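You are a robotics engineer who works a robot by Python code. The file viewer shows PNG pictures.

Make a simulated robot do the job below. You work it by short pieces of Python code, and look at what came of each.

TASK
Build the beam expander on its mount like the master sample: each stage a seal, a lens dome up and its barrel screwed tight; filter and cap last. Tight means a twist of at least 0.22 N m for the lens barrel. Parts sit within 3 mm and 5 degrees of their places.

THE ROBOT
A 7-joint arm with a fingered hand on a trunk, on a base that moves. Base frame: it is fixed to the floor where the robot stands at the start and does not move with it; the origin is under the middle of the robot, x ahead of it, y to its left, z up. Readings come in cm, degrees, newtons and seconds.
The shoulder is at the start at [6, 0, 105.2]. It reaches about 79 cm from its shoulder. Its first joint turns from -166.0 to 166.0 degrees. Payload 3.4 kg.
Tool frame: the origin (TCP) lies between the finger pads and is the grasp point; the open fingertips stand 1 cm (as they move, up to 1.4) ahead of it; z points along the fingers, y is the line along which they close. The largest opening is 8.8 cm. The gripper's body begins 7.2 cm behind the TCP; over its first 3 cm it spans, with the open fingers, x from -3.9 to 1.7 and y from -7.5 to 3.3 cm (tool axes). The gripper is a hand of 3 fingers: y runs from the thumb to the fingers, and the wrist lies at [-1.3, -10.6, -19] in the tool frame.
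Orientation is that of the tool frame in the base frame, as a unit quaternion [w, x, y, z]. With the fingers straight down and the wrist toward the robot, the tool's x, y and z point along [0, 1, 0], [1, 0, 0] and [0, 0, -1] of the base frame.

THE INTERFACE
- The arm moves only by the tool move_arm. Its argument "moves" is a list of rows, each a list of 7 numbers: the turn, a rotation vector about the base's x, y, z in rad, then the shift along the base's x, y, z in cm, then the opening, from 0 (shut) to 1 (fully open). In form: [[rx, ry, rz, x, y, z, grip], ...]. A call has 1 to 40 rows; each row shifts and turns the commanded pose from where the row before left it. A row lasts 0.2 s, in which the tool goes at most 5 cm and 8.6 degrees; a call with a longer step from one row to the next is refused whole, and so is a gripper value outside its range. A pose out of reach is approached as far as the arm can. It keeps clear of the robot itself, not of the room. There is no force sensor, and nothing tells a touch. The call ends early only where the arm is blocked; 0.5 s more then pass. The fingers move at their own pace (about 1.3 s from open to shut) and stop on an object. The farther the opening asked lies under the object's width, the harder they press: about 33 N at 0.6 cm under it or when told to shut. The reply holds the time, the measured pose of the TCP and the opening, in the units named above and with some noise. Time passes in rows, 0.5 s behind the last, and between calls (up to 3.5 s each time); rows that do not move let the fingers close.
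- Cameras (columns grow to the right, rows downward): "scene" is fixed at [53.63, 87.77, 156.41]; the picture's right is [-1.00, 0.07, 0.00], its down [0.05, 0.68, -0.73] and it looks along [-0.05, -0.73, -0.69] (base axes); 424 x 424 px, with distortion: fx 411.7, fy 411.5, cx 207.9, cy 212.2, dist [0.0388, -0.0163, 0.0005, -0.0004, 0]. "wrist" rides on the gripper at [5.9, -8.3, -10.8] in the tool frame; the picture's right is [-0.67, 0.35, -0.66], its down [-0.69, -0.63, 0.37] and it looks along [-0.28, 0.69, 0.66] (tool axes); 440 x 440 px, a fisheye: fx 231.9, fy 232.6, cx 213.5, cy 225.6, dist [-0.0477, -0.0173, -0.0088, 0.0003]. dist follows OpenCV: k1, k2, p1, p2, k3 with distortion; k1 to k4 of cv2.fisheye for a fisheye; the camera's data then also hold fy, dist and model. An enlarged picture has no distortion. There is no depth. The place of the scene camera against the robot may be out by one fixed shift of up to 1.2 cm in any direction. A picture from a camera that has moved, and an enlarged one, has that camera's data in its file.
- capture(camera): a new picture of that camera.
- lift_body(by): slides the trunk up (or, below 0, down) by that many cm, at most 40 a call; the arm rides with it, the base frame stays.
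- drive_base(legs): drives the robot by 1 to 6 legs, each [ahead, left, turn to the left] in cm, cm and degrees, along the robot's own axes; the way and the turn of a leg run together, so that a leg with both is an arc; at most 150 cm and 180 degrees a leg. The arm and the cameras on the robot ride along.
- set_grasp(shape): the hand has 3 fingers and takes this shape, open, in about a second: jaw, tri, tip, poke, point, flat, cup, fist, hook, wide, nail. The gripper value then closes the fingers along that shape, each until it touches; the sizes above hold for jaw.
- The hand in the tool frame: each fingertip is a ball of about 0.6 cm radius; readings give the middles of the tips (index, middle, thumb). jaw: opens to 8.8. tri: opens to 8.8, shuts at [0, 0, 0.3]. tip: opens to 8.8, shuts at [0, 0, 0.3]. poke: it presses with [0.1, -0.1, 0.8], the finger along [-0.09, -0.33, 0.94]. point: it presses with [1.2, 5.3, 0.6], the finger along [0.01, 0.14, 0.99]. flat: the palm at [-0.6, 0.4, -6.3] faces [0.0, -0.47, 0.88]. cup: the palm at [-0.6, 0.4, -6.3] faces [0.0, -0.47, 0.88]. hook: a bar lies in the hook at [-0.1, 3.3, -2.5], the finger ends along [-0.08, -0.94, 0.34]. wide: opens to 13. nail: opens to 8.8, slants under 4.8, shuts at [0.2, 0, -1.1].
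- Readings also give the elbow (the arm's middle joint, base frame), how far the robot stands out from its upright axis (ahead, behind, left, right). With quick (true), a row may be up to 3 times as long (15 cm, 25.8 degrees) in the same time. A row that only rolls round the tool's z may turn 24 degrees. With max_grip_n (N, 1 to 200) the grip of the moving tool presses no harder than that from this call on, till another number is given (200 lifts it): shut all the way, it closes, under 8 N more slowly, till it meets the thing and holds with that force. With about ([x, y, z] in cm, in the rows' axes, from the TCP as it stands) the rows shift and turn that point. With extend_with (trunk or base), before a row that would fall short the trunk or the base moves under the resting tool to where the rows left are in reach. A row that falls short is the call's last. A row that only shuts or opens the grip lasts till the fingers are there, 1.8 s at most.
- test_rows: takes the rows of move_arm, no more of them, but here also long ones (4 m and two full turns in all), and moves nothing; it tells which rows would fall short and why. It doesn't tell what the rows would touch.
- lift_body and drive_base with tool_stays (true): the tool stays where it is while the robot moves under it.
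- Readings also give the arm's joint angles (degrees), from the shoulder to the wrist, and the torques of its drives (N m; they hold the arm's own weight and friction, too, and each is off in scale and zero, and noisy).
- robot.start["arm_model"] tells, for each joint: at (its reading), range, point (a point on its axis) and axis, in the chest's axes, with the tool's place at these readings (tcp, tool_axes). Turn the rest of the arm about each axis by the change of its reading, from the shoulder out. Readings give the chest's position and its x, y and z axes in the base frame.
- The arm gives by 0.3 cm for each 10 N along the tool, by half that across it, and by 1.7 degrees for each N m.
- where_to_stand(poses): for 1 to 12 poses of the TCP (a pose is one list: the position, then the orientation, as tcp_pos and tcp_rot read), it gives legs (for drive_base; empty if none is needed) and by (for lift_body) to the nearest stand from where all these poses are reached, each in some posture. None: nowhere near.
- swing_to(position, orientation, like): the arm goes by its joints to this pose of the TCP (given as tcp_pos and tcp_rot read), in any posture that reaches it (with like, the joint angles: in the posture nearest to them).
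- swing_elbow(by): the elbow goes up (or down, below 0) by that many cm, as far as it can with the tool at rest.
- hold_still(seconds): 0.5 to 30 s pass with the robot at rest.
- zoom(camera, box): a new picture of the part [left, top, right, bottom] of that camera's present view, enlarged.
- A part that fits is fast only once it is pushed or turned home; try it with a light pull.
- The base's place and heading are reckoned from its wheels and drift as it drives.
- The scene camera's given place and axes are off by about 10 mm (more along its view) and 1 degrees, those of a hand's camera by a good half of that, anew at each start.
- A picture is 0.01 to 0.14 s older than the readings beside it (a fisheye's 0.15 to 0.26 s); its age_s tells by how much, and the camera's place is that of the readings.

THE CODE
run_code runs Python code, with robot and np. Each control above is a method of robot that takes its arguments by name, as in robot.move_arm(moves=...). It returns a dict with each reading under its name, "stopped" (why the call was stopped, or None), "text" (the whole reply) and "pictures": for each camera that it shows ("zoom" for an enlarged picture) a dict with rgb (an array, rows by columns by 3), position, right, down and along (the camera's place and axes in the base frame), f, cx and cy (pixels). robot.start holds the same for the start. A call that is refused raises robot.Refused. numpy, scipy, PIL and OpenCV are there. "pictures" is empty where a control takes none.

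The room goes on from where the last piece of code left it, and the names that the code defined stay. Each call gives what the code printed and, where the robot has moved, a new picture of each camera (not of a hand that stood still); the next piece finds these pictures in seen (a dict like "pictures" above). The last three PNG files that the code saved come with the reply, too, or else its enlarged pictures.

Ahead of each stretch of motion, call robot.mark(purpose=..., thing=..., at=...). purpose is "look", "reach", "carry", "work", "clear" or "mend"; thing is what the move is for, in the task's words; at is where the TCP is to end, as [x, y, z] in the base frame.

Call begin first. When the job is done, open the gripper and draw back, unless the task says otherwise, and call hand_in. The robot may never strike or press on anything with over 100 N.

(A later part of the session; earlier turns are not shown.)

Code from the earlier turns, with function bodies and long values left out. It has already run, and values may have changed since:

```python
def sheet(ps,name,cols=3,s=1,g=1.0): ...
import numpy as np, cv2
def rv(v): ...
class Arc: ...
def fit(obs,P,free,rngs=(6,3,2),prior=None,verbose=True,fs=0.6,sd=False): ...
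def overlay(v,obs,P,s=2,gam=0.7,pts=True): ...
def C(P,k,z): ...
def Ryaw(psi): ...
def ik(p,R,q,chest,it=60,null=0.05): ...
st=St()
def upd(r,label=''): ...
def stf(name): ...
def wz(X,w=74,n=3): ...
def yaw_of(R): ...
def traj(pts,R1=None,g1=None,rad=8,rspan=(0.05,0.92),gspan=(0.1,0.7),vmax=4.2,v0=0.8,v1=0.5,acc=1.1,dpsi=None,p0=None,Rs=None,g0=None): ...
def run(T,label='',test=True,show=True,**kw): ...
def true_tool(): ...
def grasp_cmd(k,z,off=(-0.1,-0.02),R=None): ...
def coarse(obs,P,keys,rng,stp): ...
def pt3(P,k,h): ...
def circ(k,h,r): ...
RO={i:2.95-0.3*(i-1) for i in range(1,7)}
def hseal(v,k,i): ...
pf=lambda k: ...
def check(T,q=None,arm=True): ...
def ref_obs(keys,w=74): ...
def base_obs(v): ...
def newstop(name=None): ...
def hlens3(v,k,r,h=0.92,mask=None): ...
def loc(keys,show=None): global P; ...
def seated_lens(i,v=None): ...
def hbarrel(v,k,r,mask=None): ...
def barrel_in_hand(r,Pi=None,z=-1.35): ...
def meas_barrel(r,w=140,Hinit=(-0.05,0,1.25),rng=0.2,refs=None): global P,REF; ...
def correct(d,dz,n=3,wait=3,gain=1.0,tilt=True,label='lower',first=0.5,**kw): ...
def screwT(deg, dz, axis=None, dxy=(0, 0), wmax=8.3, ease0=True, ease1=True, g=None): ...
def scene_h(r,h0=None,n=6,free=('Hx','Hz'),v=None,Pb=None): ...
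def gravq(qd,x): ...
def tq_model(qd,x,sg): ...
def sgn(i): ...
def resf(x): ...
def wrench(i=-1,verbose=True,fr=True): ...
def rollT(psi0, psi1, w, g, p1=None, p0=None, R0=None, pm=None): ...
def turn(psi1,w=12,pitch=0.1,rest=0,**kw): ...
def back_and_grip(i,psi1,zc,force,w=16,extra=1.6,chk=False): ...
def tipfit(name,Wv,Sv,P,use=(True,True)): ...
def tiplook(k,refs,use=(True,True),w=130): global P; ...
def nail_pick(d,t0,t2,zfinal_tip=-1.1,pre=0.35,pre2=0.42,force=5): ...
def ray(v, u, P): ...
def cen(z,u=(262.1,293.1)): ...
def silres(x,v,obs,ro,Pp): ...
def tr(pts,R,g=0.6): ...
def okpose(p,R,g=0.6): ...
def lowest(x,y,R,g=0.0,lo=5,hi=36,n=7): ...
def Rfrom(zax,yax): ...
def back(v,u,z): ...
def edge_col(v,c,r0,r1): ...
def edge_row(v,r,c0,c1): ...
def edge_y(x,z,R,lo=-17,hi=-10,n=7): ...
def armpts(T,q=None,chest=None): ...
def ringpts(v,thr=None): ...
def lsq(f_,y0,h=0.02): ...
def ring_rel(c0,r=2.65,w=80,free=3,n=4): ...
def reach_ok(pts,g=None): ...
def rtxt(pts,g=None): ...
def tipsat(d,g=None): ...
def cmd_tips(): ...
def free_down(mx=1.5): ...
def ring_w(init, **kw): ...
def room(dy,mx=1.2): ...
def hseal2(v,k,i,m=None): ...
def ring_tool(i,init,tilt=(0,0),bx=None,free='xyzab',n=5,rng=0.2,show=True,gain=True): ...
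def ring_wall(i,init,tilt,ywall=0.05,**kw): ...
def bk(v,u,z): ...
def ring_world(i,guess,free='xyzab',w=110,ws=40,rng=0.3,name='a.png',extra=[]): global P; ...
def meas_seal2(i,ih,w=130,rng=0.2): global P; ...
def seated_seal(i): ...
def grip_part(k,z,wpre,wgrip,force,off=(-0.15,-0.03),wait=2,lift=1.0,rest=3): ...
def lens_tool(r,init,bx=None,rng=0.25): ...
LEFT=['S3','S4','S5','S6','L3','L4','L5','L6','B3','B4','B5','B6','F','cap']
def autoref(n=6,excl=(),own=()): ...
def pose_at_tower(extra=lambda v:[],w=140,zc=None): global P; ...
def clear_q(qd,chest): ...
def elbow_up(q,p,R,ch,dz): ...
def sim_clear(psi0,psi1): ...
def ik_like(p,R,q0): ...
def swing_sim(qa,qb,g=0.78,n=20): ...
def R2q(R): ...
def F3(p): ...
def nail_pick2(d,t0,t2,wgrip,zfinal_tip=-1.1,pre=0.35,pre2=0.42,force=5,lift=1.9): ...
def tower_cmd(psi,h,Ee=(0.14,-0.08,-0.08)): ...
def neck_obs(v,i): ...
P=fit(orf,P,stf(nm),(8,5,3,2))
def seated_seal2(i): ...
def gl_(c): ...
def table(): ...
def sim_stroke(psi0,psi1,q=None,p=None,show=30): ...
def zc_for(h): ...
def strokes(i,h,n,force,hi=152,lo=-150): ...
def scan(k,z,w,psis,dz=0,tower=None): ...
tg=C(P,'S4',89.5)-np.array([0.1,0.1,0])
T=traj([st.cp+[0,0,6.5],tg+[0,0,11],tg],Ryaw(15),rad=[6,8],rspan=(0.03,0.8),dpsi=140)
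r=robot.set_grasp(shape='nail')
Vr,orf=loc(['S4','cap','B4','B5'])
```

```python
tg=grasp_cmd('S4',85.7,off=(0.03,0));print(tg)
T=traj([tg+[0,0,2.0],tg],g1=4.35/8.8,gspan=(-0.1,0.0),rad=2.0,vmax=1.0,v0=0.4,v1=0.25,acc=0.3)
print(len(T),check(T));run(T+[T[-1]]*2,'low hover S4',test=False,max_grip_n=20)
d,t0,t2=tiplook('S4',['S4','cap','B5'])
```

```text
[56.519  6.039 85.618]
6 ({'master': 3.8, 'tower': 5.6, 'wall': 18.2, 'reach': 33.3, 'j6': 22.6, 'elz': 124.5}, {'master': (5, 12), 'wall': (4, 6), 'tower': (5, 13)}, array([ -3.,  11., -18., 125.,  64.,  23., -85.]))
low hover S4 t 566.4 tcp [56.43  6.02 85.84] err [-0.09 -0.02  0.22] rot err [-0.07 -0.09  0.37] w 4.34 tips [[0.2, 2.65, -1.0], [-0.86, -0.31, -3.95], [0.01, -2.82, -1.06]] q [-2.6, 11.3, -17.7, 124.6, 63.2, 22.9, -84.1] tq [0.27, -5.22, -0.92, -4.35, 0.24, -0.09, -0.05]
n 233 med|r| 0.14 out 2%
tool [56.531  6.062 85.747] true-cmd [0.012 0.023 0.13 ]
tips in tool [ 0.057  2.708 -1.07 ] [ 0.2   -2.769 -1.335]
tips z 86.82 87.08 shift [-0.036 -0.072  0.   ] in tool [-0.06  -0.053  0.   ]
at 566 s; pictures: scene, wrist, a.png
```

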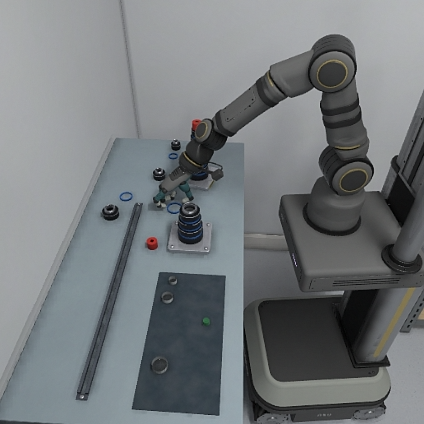

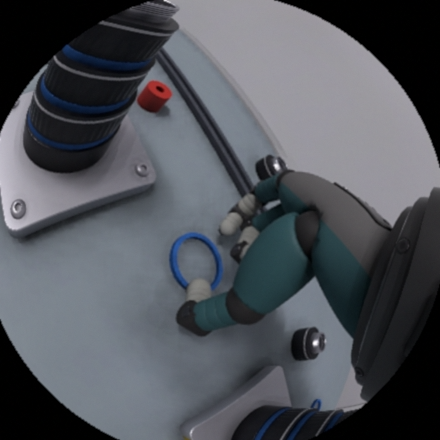

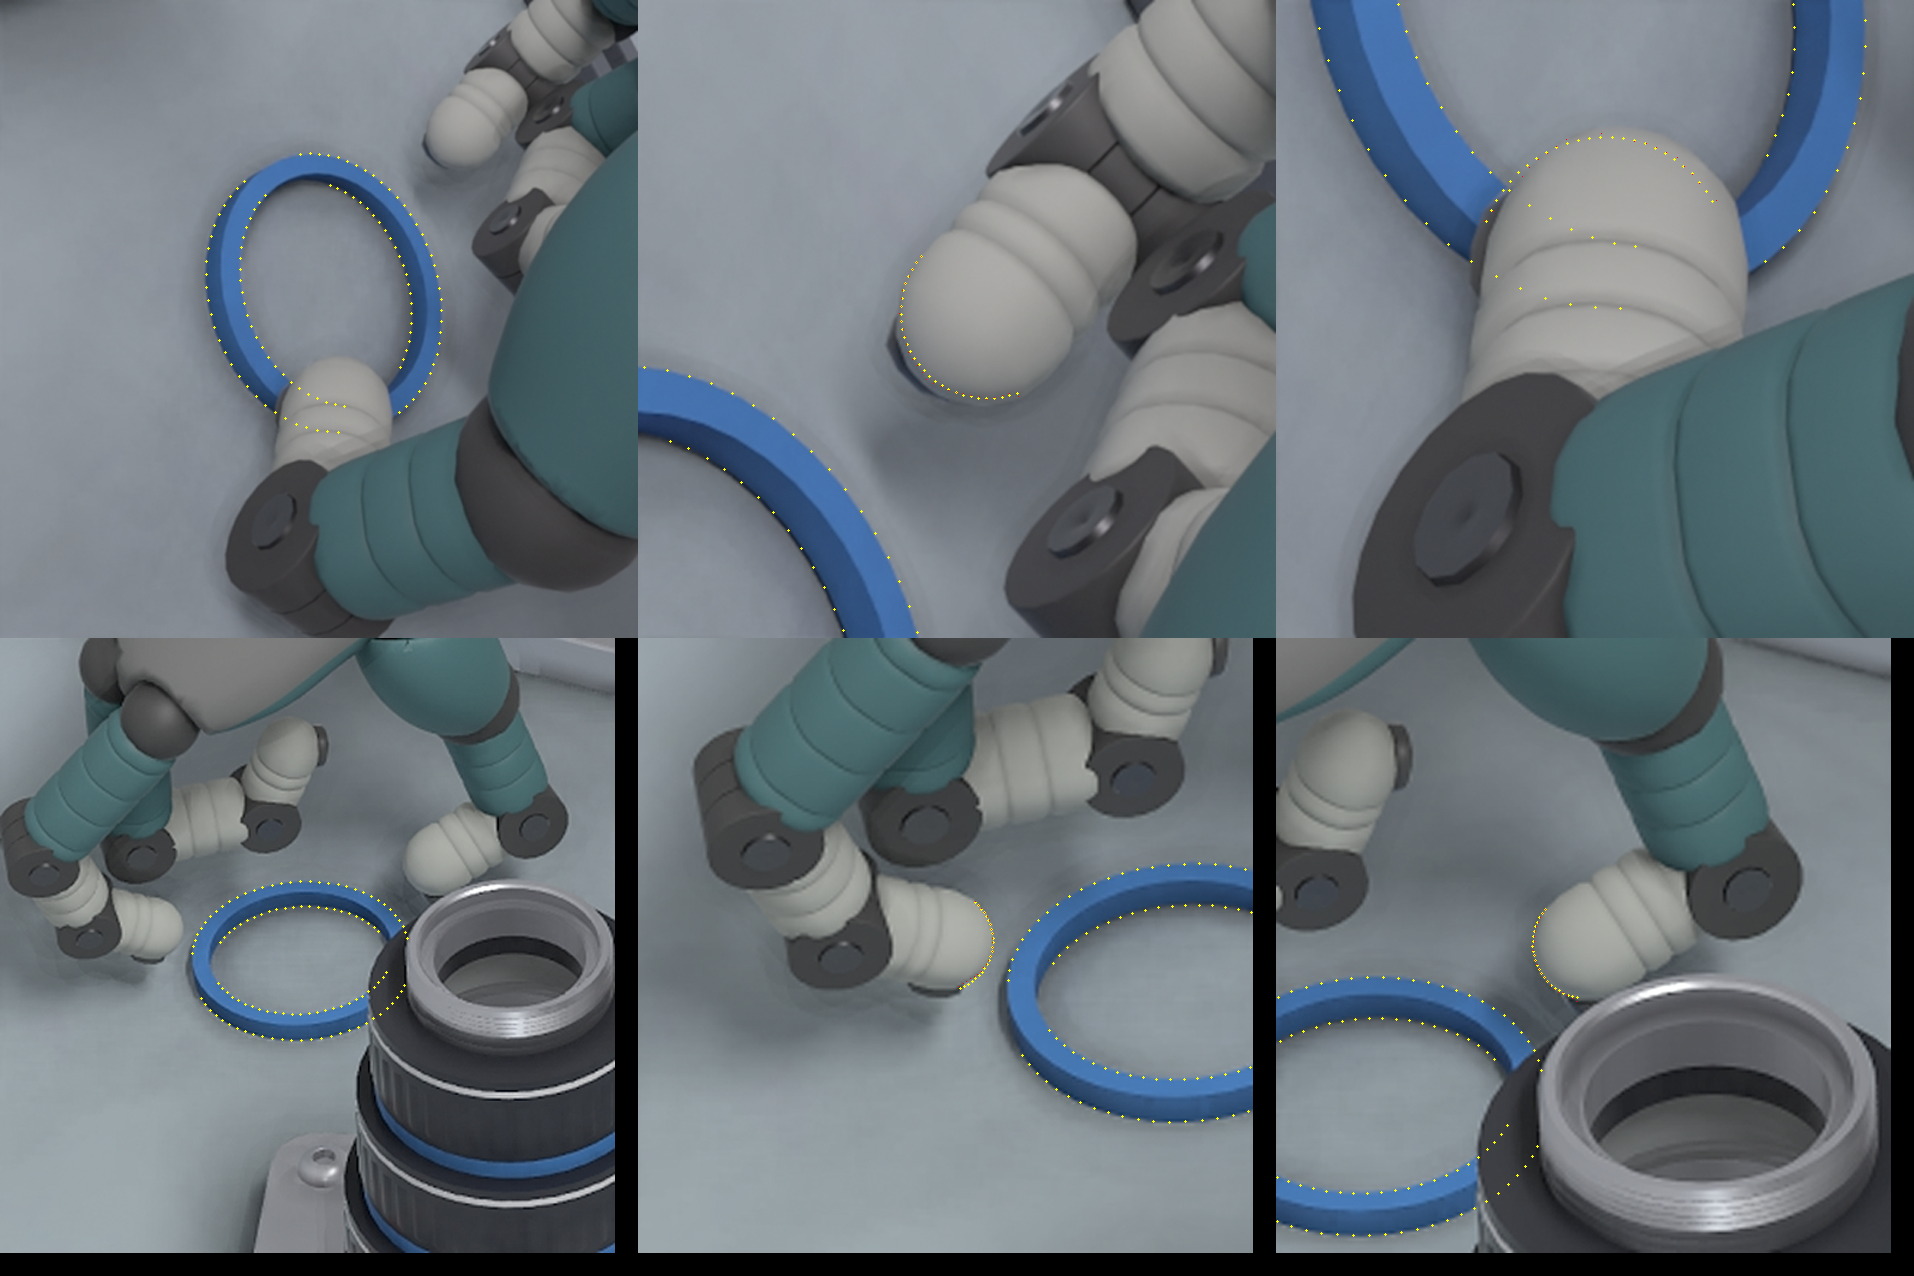

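```python
pT,RT=true_tool();t2=pT+RT@np.array([0.05,-2.74,-1.15])
d=C(P,'S4',0)-(t0+t2)/2+RT@np.array([0.04,0,0]);d[2]=0;print(d)
nail_pick2(d,t0,t2,3.22)
st.held=2.05
c0=ring_tool(4,(0.03,0,-0.33),n=2,bx=[160,190,260,290])
```

```text
[-0.08   0.036  0.   ]
cmd z 84.2 84.14
nails down, close t 569.0 tcp [56.33  6.08 84.58] err [-0.11  0.01  0.44] rot err [-0.05 -0.25  0.21] w 3.65 tips [[0.06, 2.38, -1.07], [-0.79, -0.28, -4.67], [0.1, -2.51, -1.2]] q [-1.0, 13.0, -15.9, 125.4, 69.4, 21.8, -90.4] tq [0.21, -3.31, -0.99, -1.89, -0.33, 0.05, -0.05]
176 nails down, close excess [-0.29  1.98 -0.03  2.3  -0.48  0.02 -0.05] F [-2.6 -0.1 -4.2] M [-0.07   0.022 -0.004] sd [0.71 0.33 0.7  0.07 0.08 0.06]
lift t 570.4 tcp [56.36  6.11 86.17] err [-0.08  0.04  0.13] rot err [-0.09  0.07  0.21] w 3.41 tips [[0.16, 2.29, -1.0], [-0.74, -0.21, -4.84], [0.13, -2.51, -1.11]] q [-2.8, 10.6, -17.7, 124.9, 61.8, 22.9, -82.7] tq [-0.16, -5.08, -1.26, -4.47, 0.07, -0.01, 0.03]
ring bottom centre in tool [-0.068 -0.055 -0.281] tilt 10.61 0.49 -y wall middle [-0.035 -1.957 -0.462] sd [0.013, 0.023, 0.028, 0.24, 0.291]
at 570 s; pictures: scene, wrist, a.png
```

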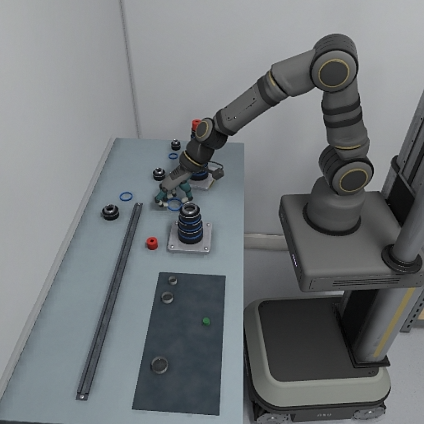

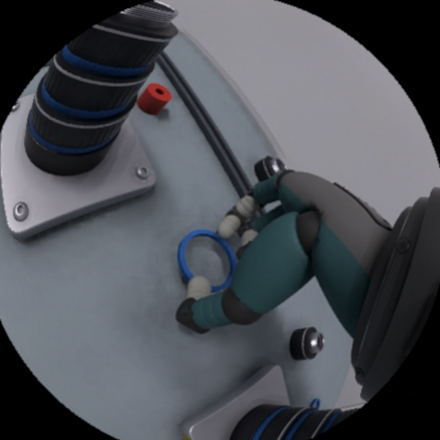

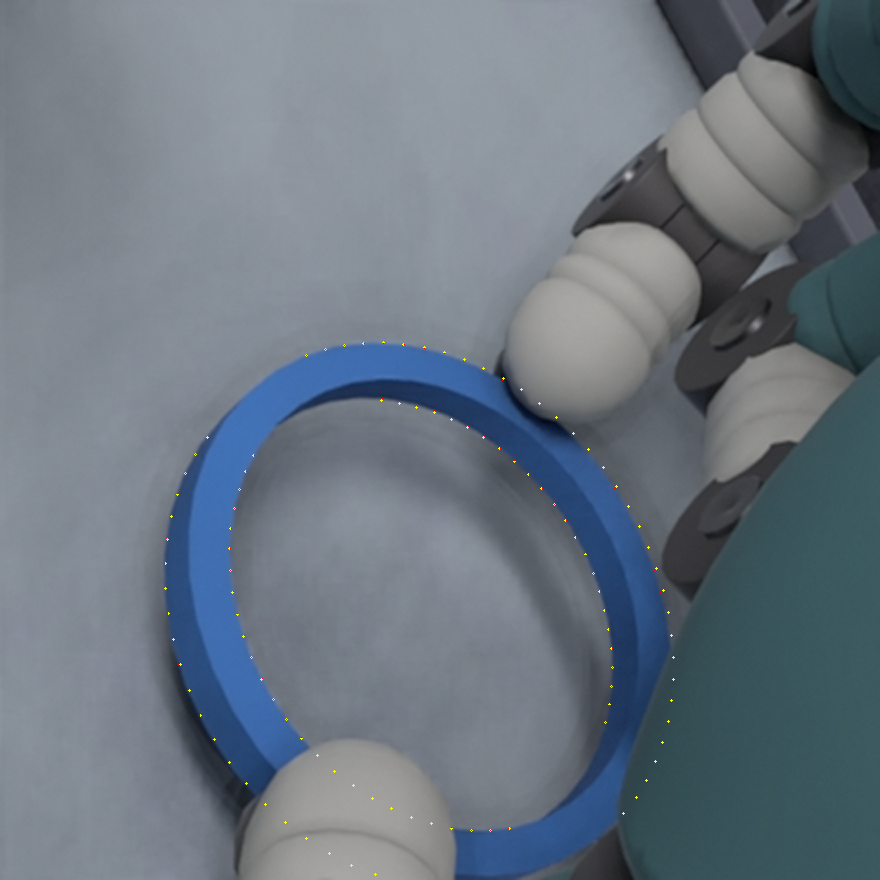

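```python
robot.mark(purpose='mend',thing='seal 4',at=F3(C(P,'S4',84.7)))
p=st.cp.copy();pT,RT=true_tool()
T=[(p+[0,0,-1.35*k],st.cR,st.g) for k in (0.2,0.55,0.85,1)]
run(T,'set down',test=False,show=False)
run([(st.cp,st.cR,4.35/8.8)]*2,'open',test=False,max_grip_n=20);st.held=0;wrench()
nm=newstop();Vr,orf=ref_obs(['cap','B5','B4']);Wb=wz(C(P,'M',87),110,2);orf+=base_obs(Wb)
P=coarse(orf,P,stf(nm)[:3],0.2,0.1);P=fit(orf,P,stf(nm),(8,5,3,2));print('tool',true_tool()[0],true_tool()[0]-st.cp)
cw=ring_world(4,C(P,'S4',85.06),free='xyzab',w=100,ws=36)
```

```text
open t 572.7 tcp [56.37  6.08 84.83] err [-0.07  0.01  0.14] rot err [-0.16 -0.02  0.37] w 4.21 tips [[0.08, 2.71, -1.03], [-0.83, -0.33, -4.11], [-0.04, -2.85, -1.07]] q [-1.2, 12.6, -16.3, 125.1, 67.2, 22.2, -88.4] tq [0.42, -5.04, -1.05, -4.65, 0.15, 0.04, 0.03]
179 open excess [ 0.04  0.01  0.02 -0.04 -0.02 -0.01  0.03] F [-0.1  0.   0.1] M [-0.012  0.016 -0.029] sd [0.7  0.33 0.69 0.07 0.08 0.06]
n 207 med|r| 0.08 out 1%
tool [56.486  6.102 84.786] [0.047 0.028 0.097]
n 171 med|r| 0.44 out 2%
ring [56.414  6.069 85.064] tilt -0.27 -0.12 above bench 0.005 off rail -9.75 in tool [-0.013 -0.078 -0.278]
at 573 s; pictures: scene, wrist, a.png
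```

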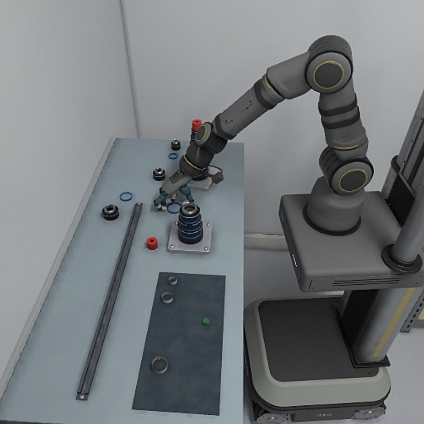

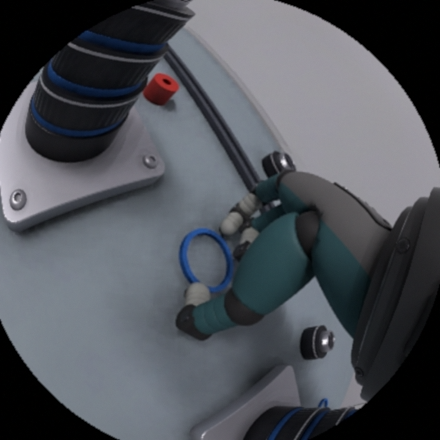

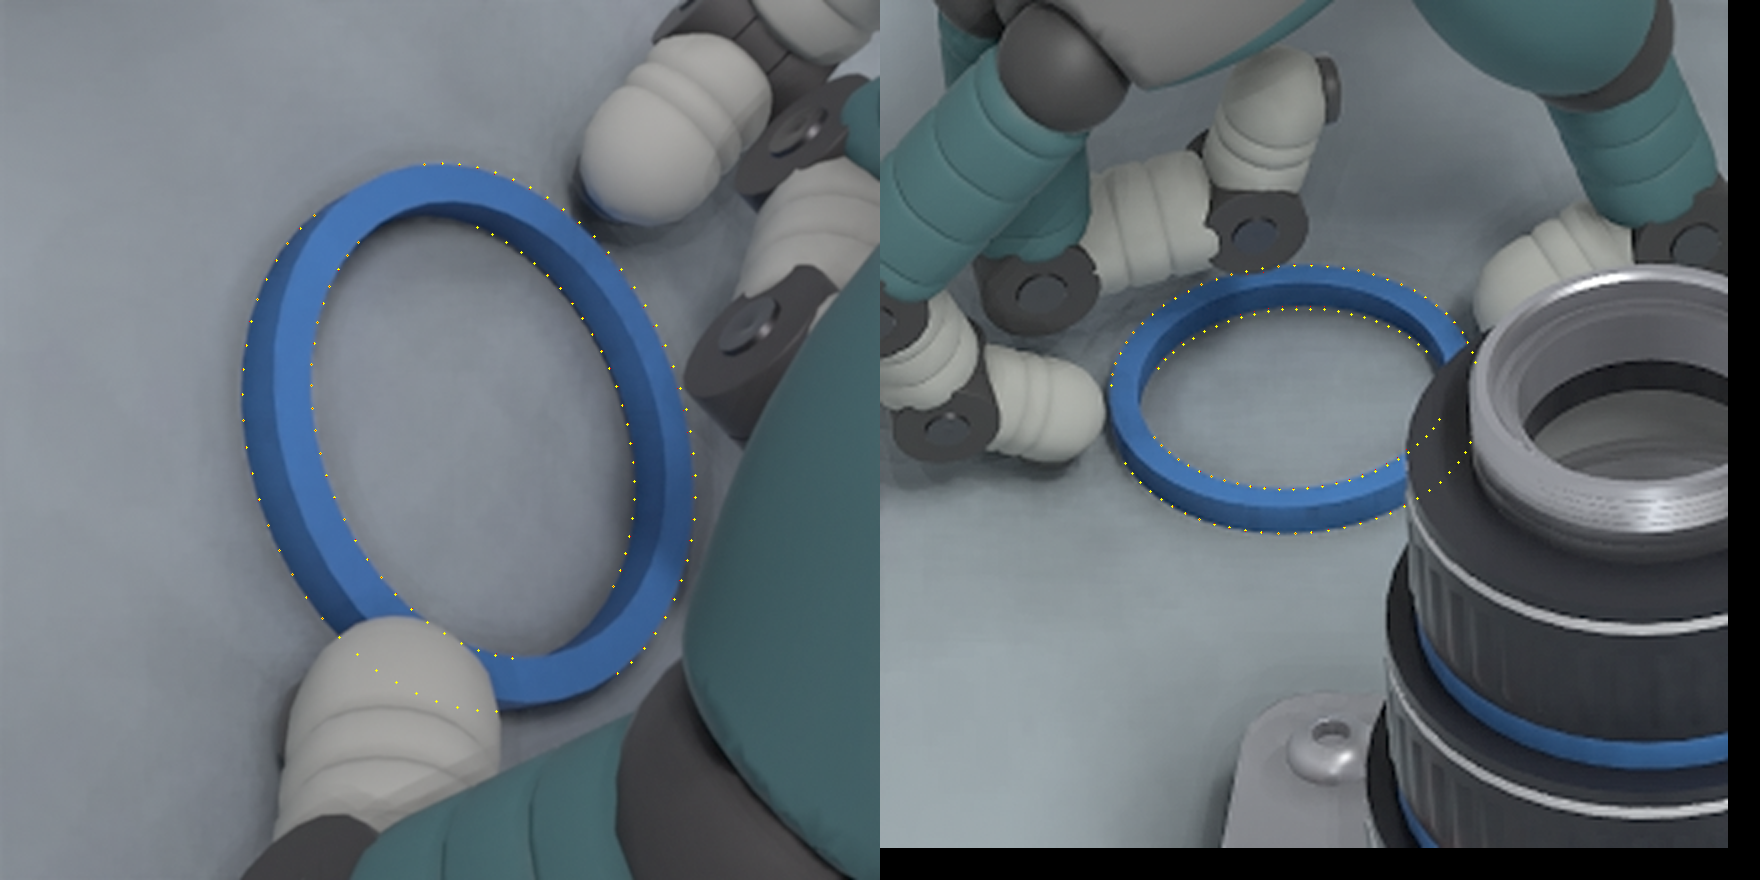

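```python
pT,RT=true_tool();sh=RT@np.array([-0.105,-0.04,0]);p=st.cp+sh;g_=3.15/8.8
T=[(p,st.cR,st.g),(p+[0,0,-0.15],st.cR,st.g),(p+[0,0,-0.4],st.cR,st.g)]+[(p+[0,0,-0.5],st.cR,g_)]*6
run(T,'nails down, close',test=False,max_grip_n=5);wrench()
T=[(st.cp+[0,0,z*1.9],st.cR,g_) for z in (0.14,0.42,0.75,0.95,1,1)]
run(T,'lift',test=False);st.held=2.05
c0=ring_tool(4,(0.08,0,-0.33),n=2,bx=[160,190,260,290])
```

```text
nails down, close t 574.6 tcp [56.4   6.03 84.61] err [-0.03  0.07  0.42] rot err [-0.14 -0.18  0.27] w 3.67 tips [[0.07, 2.4, -1.06], [-0.77, -0.36, -4.63], [0.06, -2.38, -1.19]] q [-0.7, 13.1, -15.8, 125.3, 69.3, 21.9, -90.4] tq [0.28, -3.5, -1.13, -2.51, -0.29, 0.05, -0.06]
180 nails down, close excess [-0.16  1.79 -0.13  1.75 -0.45 -0.   -0.06] F [-1.9 -0.3 -3.6] M [-0.04   0.035  0.036] sd [0.71 0.33 0.7  0.07 0.08 0.06]
lift t 575.9 tcp [56.42  5.91 86.2 ] err [-0.01 -0.05  0.11] rot err [-0.07 -0.09  0.27] w 3.44 tips [[0.13, 2.4, -1.0], [-0.78, -0.25, -4.85], [0.03, -2.36, -1.13]] q [-2.6, 10.4, -17.7, 124.7, 61.1, 23.1, -82.1] tq [0.1, -5.12, -1.18, -4.99, 0.07, 0.08, 0.05]
ring bottom centre in tool [-0.008  0.026 -0.313] tilt 5.01 -0.64 -y wall middle [ 0.011 -1.872 -0.533] sd [0.012, 0.021, 0.026, 0.223, 0.242]
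at 576 s; pictures: scene, wrist, a.png
```

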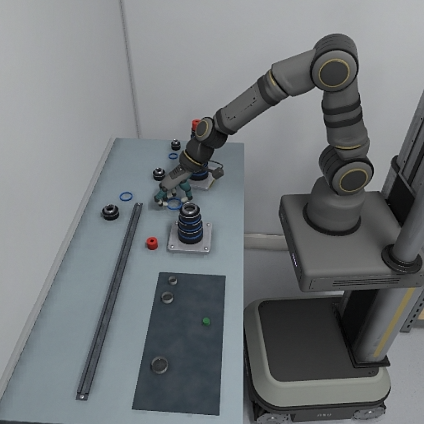

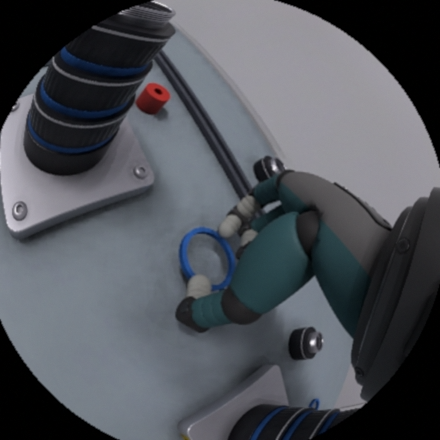

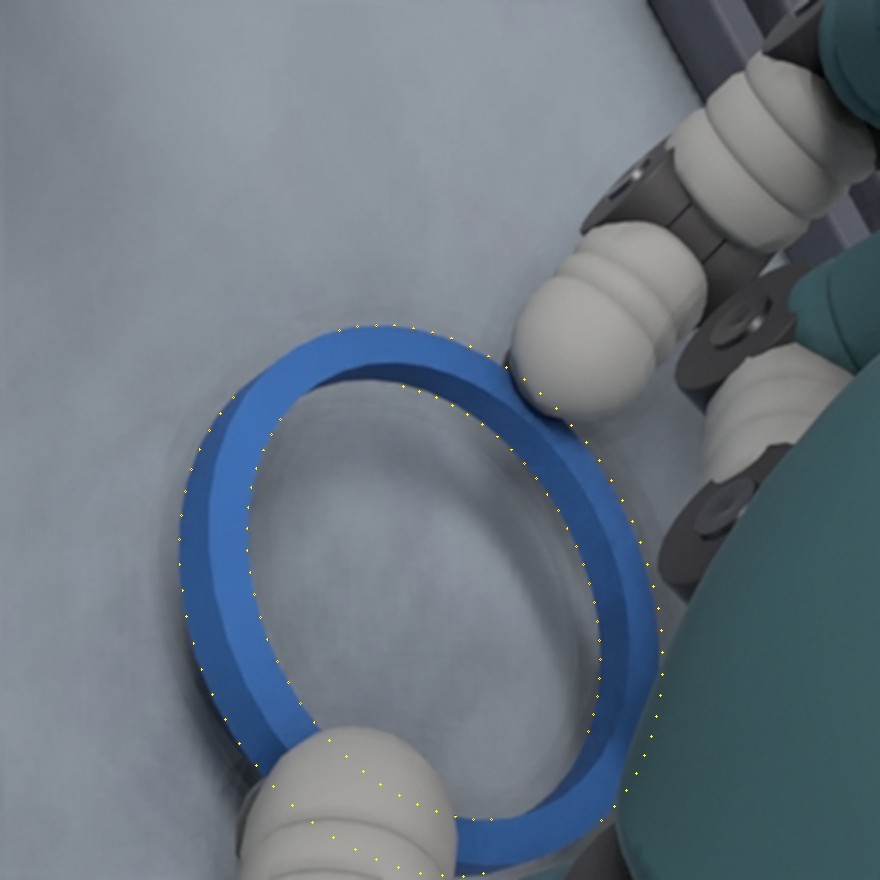

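```python
def level_R(psi,n_tool,gain=1.0):
    R=Ryaw(psi);n=R@n_tool;ax=np.cross(n,[0,0,1.]);return rv(ax/np.linalg.norm(ax)*np.arcsin(np.linalg.norm(ax))*gain)@R
LEFT.remove('S4');REF=['L5','L6','cap','B5','F'];st.inhand=c0
print(ring_tool.n);R1=level_R(15,ring_tool.n)
tg=pt3(P,'T',0.85+0.5)-R1@st.inhand-np.array([0.03,0.13,0.04])
robot.mark(purpose='carry',thing='seal 4',at=F3(C(P,'T',P['Tz']-0.3)))
T=traj([st.cp+[0,0,10.5],tg+[0.8,-2.5,2.8],tg+[0,0,2.2],tg],R1,rad=[8,4,2.8],vmax=3.0,v0=0.4,v1=0.25,acc=0.55)
print(len(T),check(T),[x[0].round(1).tolist() for x in T])
def meas_diff(i,obs_h,Wv,Sv):
    # top barrel and held part fitted in the same two enlarged pictures
    Q=dict(P);on=[Arc(v,circ('T',-0.3,RO[i-1]),-60,55,'ridge') for v in (Wv,Sv)]
    Q=fit(on,Q,['Tx','Ty','Tz'],(4,3,2),verbose=False);print('top barrel as seen here',(pt3(Q,'T',0)-pt3(P,'T',0)).round(3));return pt3(P,'H',0)-pt3(Q,'T',0.85)
```

```text
[ 0.087  0.011 -0.996]
12 ({'master': 3.9, 'tower': 1.0, 'wall': 18.4, 'reach': 35.0, 'j6': 23.3, 'elz': 124.7}, {'master': (0, 11), 'wall': (1, 6), 'tower': (7, 14)}, array([-14., -11.,  -9., 128.,  20.,  27., -24.])) [[56.4, 6.0, 86.8], [56.4, 6.0, 88.0], [56.4, 6.0, 89.7], [56.3, 6.2, 92.0], [56.1, 7.0, 94.7], [55.4, 8.8, 96.8], [54.5, 11.5, 97.7], [53.6, 14.0, 98.1], [52.9, 16.0, 98.1], [52.6, 17.2, 97.1], [52.5, 17.3, 96.1], [52.5, 17.3, 95.6]]
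at 576 s; pictures: none, as the robot has not moved
```

```python
run(T+[T[-1]]*3,'over tower')
def meas_seal3(i,w=110,rng=0.2,tilt=(0,0)):
    global P
    Wv,Sv,ot=pose_at_tower(w=w,zc=P['Tz']+1.0)
    pT,RT=true_tool();gz=pT+RT@np.array(st.inhand)
    P.update(Hx=gz[0],Hy=gz[1],Hz=gz[2],Ha=tilt[0],Hb=tilt[1])
    oh=hseal(Sv,'H',i)+hseal(Wv,'H',i)
    if rng: P=coarse(oh,P,['Hx','Hy','Hz'],rng,0.05)
    P=fit(oh,P,pf('H'),(12,8,5,3,2),sd=True)
    d=pt3(P,'H',0)-pt3(P,'T',0.85);st.inhand=RT.T@(pt3(P,'H',0)-pT)
    print('seal bottom from neck top',d,'tilt',round(P['Ha'],2),round(P['Hb'],2),'in tool',st.inhand)
    d2=meas_diff(i,oh,Wv,Sv);print('differential',d2)
    on=[Arc(v,circ('T',-0.3,RO[i-1]),-60,55,'ridge') for v in (Wv,Sv)]
    sheet([overlay(v,oh+on+neck_obs(v,i),P,2.2) for v in (Wv,Sv)],'a.png',2);meas_seal3.v=(Wv,Sv,on,oh)
    return d,d2
d,d2=meas_seal3(4)
```

```text
over tower t 579.0 tcp [52.49 17.4  95.66] err [-0.02  0.07  0.09] rot err [0.04 0.23 0.05] w 3.47 tips [[0.12, 2.3, -1.08], [-0.78, -0.25, -4.85], [0.03, -2.36, -1.13]] q [-11.9, -10.4, -7.6, 128.0, 20.5, 27.4, -24.7] tq [0.47, -3.14, -0.8, -5.74, 0.09, -0.34, -0.04]
n 396 med|r| 0.14 out 1%
tool [52.565 17.525 95.644] true-cmd [0.056 0.19  0.071] tilt [-0.001  0.165  0.014]
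n 177 med|r| 0.38 out 4%
seal bottom from neck top [-0.052  0.066  0.576] tilt -0.91 2.81 in tool [ 0.022 -0.048 -0.357]
top barrel as seen here [ 0.011 -0.003 -0.026]
differential [-0.063  0.069  0.602]
at 579 s; pictures: scene, wrist, a.png
```

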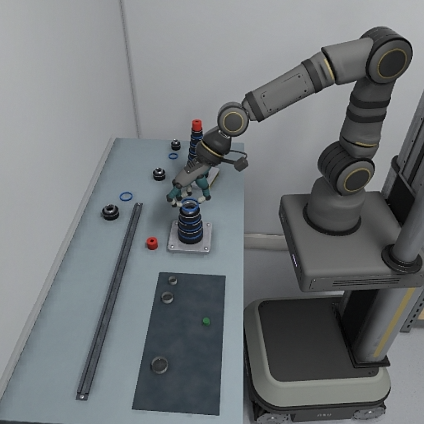

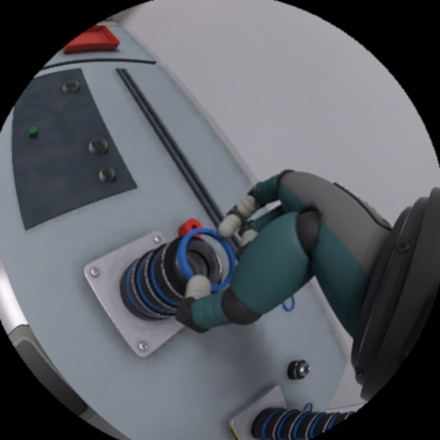

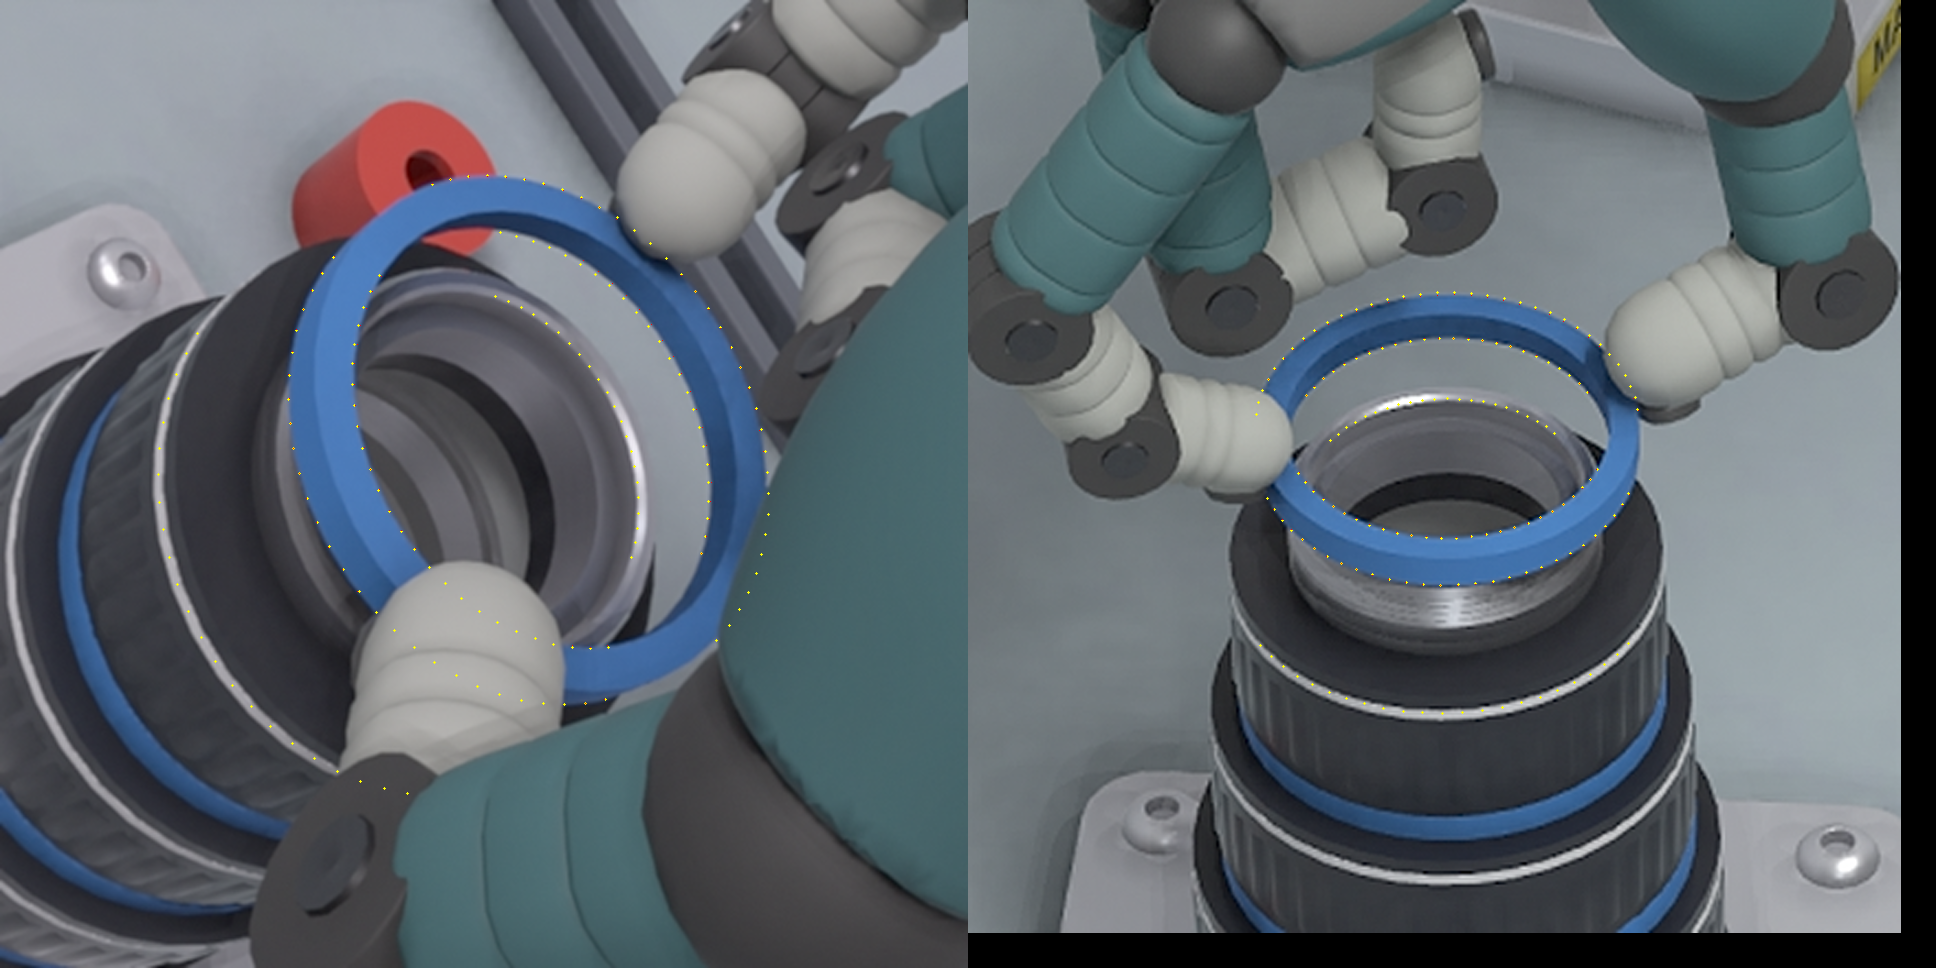

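```python
correct(d2,0.12-d2[2],n=2,wait=3,gain=0.8)
d,d2=meas_seal3(4,rng=0.1)
```

```text
lower t 580.1 tcp [52.57 17.46 95.25] err [0.   0.18 0.16] rot err [-0.43 -0.27  0.07] w 3.47 tips [[0.12, 2.3, -1.08], [-0.78, -0.25, -4.85], [0.03, -2.36, -1.13]] q [-13.1, -9.6, -10.2, 128.3, 25.7, 27.3, -29.6] tq [0.48, -3.07, -0.68, -5.56, 0.06, -0.33, 0.02]
n 388 med|r| 0.12 out 2%
tool [52.643 17.449 95.204] true-cmd [0.075 0.169 0.112] tilt [-0.259 -0.211  0.038]
n 167 med|r| 0.45 out 8%
seal bottom from neck top [ 0.035 -0.022  0.12 ] tilt -0.67 0.61 in tool [ 0.019 -0.042 -0.342]
top barrel as seen here [ 0.012 -0.    -0.023]
differential [ 0.023 -0.022  0.144]
at 580 s; pictures: scene, wrist, a.png
```

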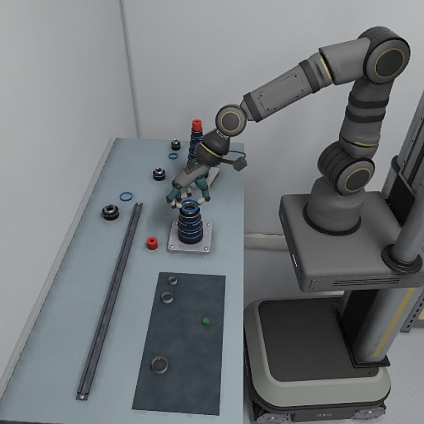

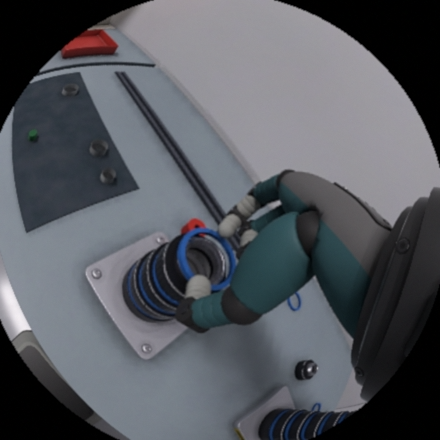

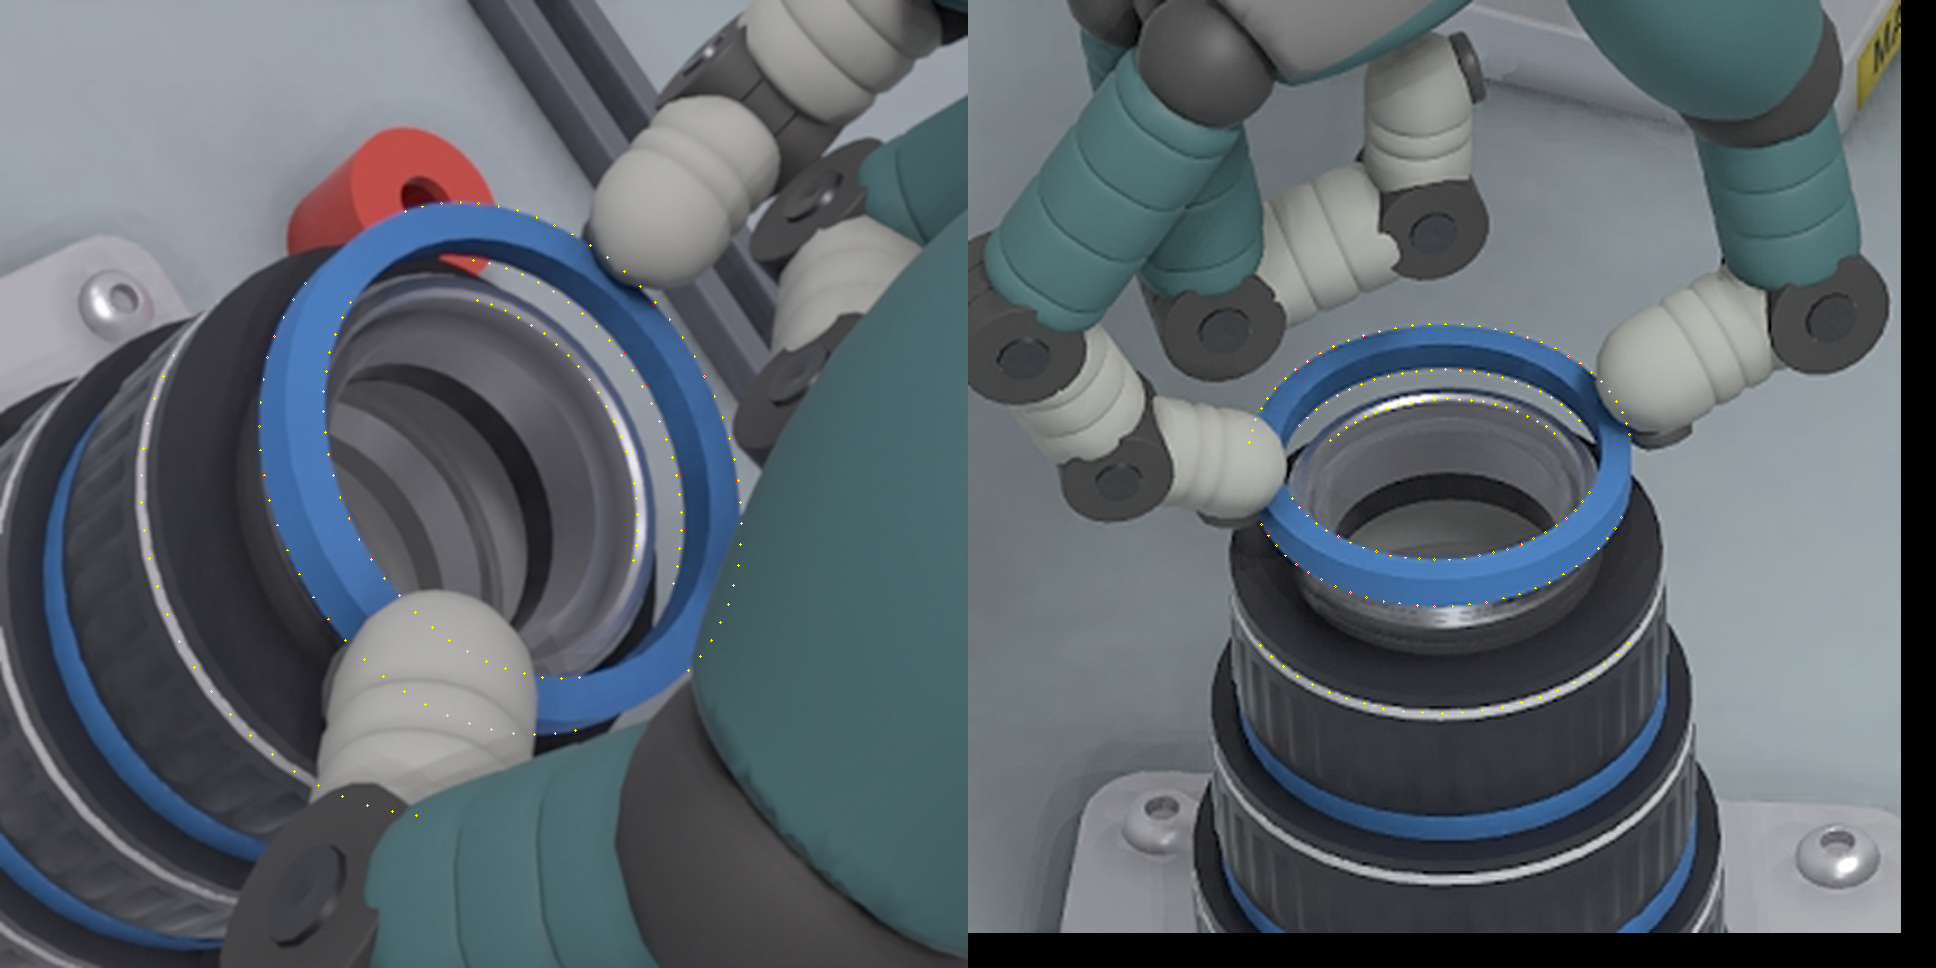

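```python
correct(d2*np.array([0.7,0.7,1]),-0.40,n=2,wait=2,tilt=False);wrench()
d,d2=meas_seal3(4,rng=0.15)
```

```text
lower t 581.5 tcp [52.56 17.42 94.99] err [0.01 0.12 0.3 ] rot err [-0.43 -0.27  0.07] w 3.44 tips [[0.12, 2.3, -1.08], [-0.78, -0.25, -4.85], [0.03, -2.36, -1.13]] q [-13.3, -9.4, -10.3, 128.9, 26.3, 26.6, -30.3] tq [0.66, -3.3, -0.93, -4.51, 0.11, -0.01, -0.08]
184 lower excess [ 0.31  0.1  -0.19  0.83 -0.01  0.4  -0.05] F [-2.2 -0.7 -0.1] M [ 0.072 -0.008  0.034] sd [0.59 0.37 0.56 0.07 0.08 0.07]
n 388 med|r| 0.12 out 1%
tool [52.561 17.45  94.844] true-cmd [0.009 0.155 0.153] tilt [-0.258 -0.243  0.017]
n 138 med|r| 0.23 out 1%
seal bottom from neck top [-0.041 -0.015 -0.247] tilt -1.08 0.54 in tool [ 0.022 -0.035 -0.334]
top barrel as seen here [ 0.011 -0.003 -0.021]
differential [-0.052 -0.012 -0.226]
at 582 s; pictures: scene, wrist, a.png
```

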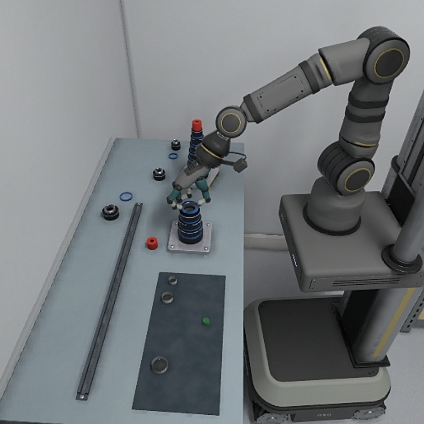

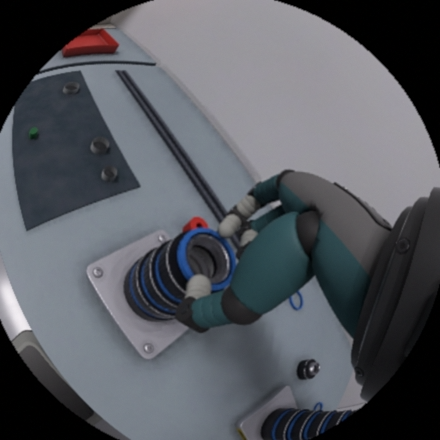

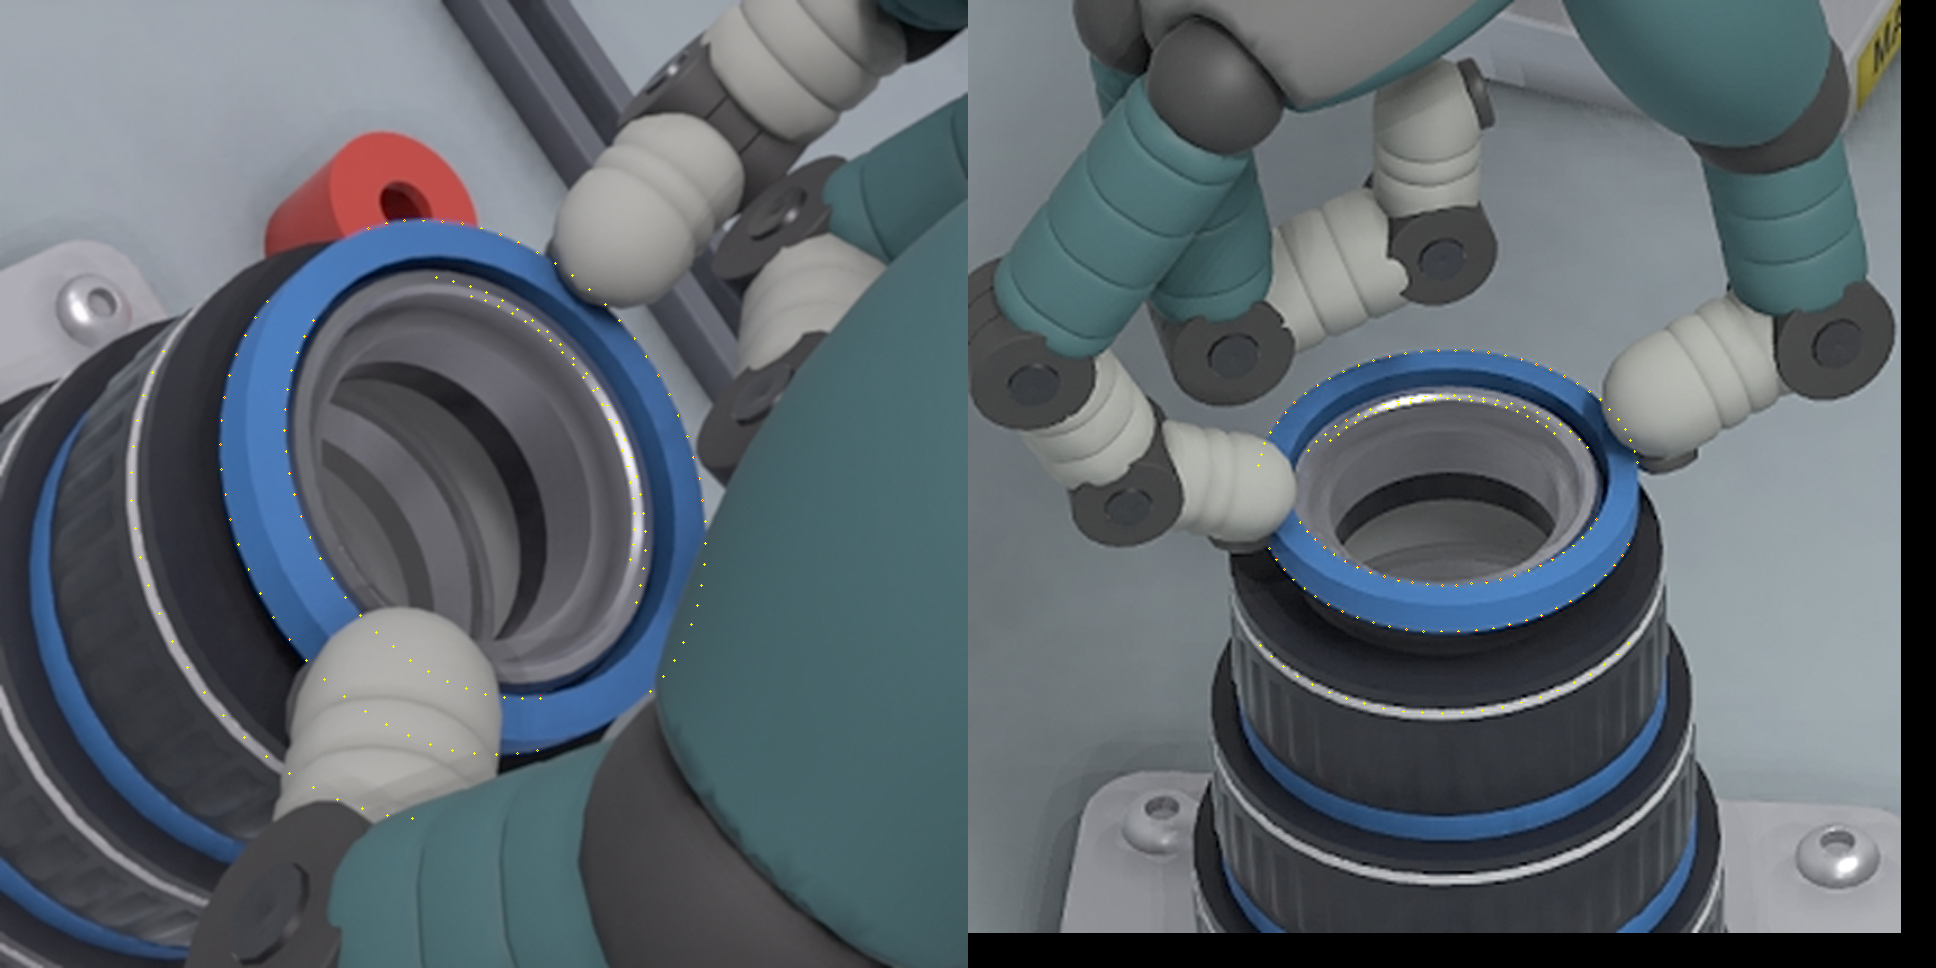

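```python
p=st.cp+np.array([0.03,0,0])
T=[(p+[0,0,-z],st.cR,st.g) for z in (0.22,0.42,0.5)]
run(T,'seal down',test=False,show=False)
robot.mark(purpose='clear',thing='seal 4',at=F3(st.cp+[0,0,3]))
run([(st.cp,st.cR,4.7/8.8)],'let go',test=False,max_grip_n=20);st.held=0
robot.mark(purpose='reach',thing='lens 4',at=F3(C(P,'L4',86.4)))
tg=C(P,'L4',89.3)-np.array([0.1,0.1,0])
T=traj([st.cp+[0,0,5.0],tg+[0,0,6.5],tg],Ryaw(15),rad=[6,9],rspan=(0.1,0.7));print(len(T),check(T),[x[0].round(1).tolist() for x in T[:5]])
run(T,'hover L4');st.psi=15
r=robot.set_grasp(shape='jaw');upd(r,'jaw');st.g=1.0
im=seated_seal2(4)
Vr,orf=loc(['L4','F','L5'])
sheet([im]+[overlay(v,orf,P,1.1) for v in Vr.values()],'a.png',3)
```

```text
let go t 583.6 tcp [52.53 17.31 94.33] err [-0.05  0.01  0.14] rot err [-0.43 -0.27  0.07] w 4.68 tips [[0.08, 2.84, -1.08], [-0.79, -0.32, -3.96], [0.1, -3.02, -1.05]] q [-13.6, -8.8, -10.7, 129.4, 27.4, 25.7, -31.5] tq [0.31, -3.23, -0.83, -5.57, 0.11, -0.32, -0.01]
13 ({'master': 14.9, 'tower': 2.5, 'wall': 21.2, 'reach': 50.8, 'j6': 28.0, 'elz': 116.9}, {'master': (0, 11), 'wall': (11, 6), 'tower': (2, 2)}, array([-39.,  41.,  12.,  72., -41.,  41.,  56.])) [[52.6, 17.3, 95.5], [52.7, 18.1, 97.5], [53.4, 21.0, 98.6], [54.1, 24.9, 98.4], [55.0, 28.8, 98.0]]
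hover L4 t 586.8 tcp [59.07 49.9  89.38] err [-0.2   0.01  0.08] rot err [-0.02  0.16  0.37] w 4.7 tips [[0.08, 2.84, -1.08], [-0.79, -0.32, -3.96], [0.1, -3.02, -1.05]] q [-42.0, 40.6, 6.7, 72.4, -36.0, 39.6, 53.0] tq [0.61, -8.82, -0.58, -5.46, -0.26, -0.33, -0.01]
seated seal: off axis [ 0.014 -0.036] tilt 0.02 -0.15
n 237 med|r| 0.13 out 0%
tool [59.201 49.988 89.206] true-cmd [-0.072  0.1   -0.094]
at 588 s; pictures: scene, wrist, a.png
```

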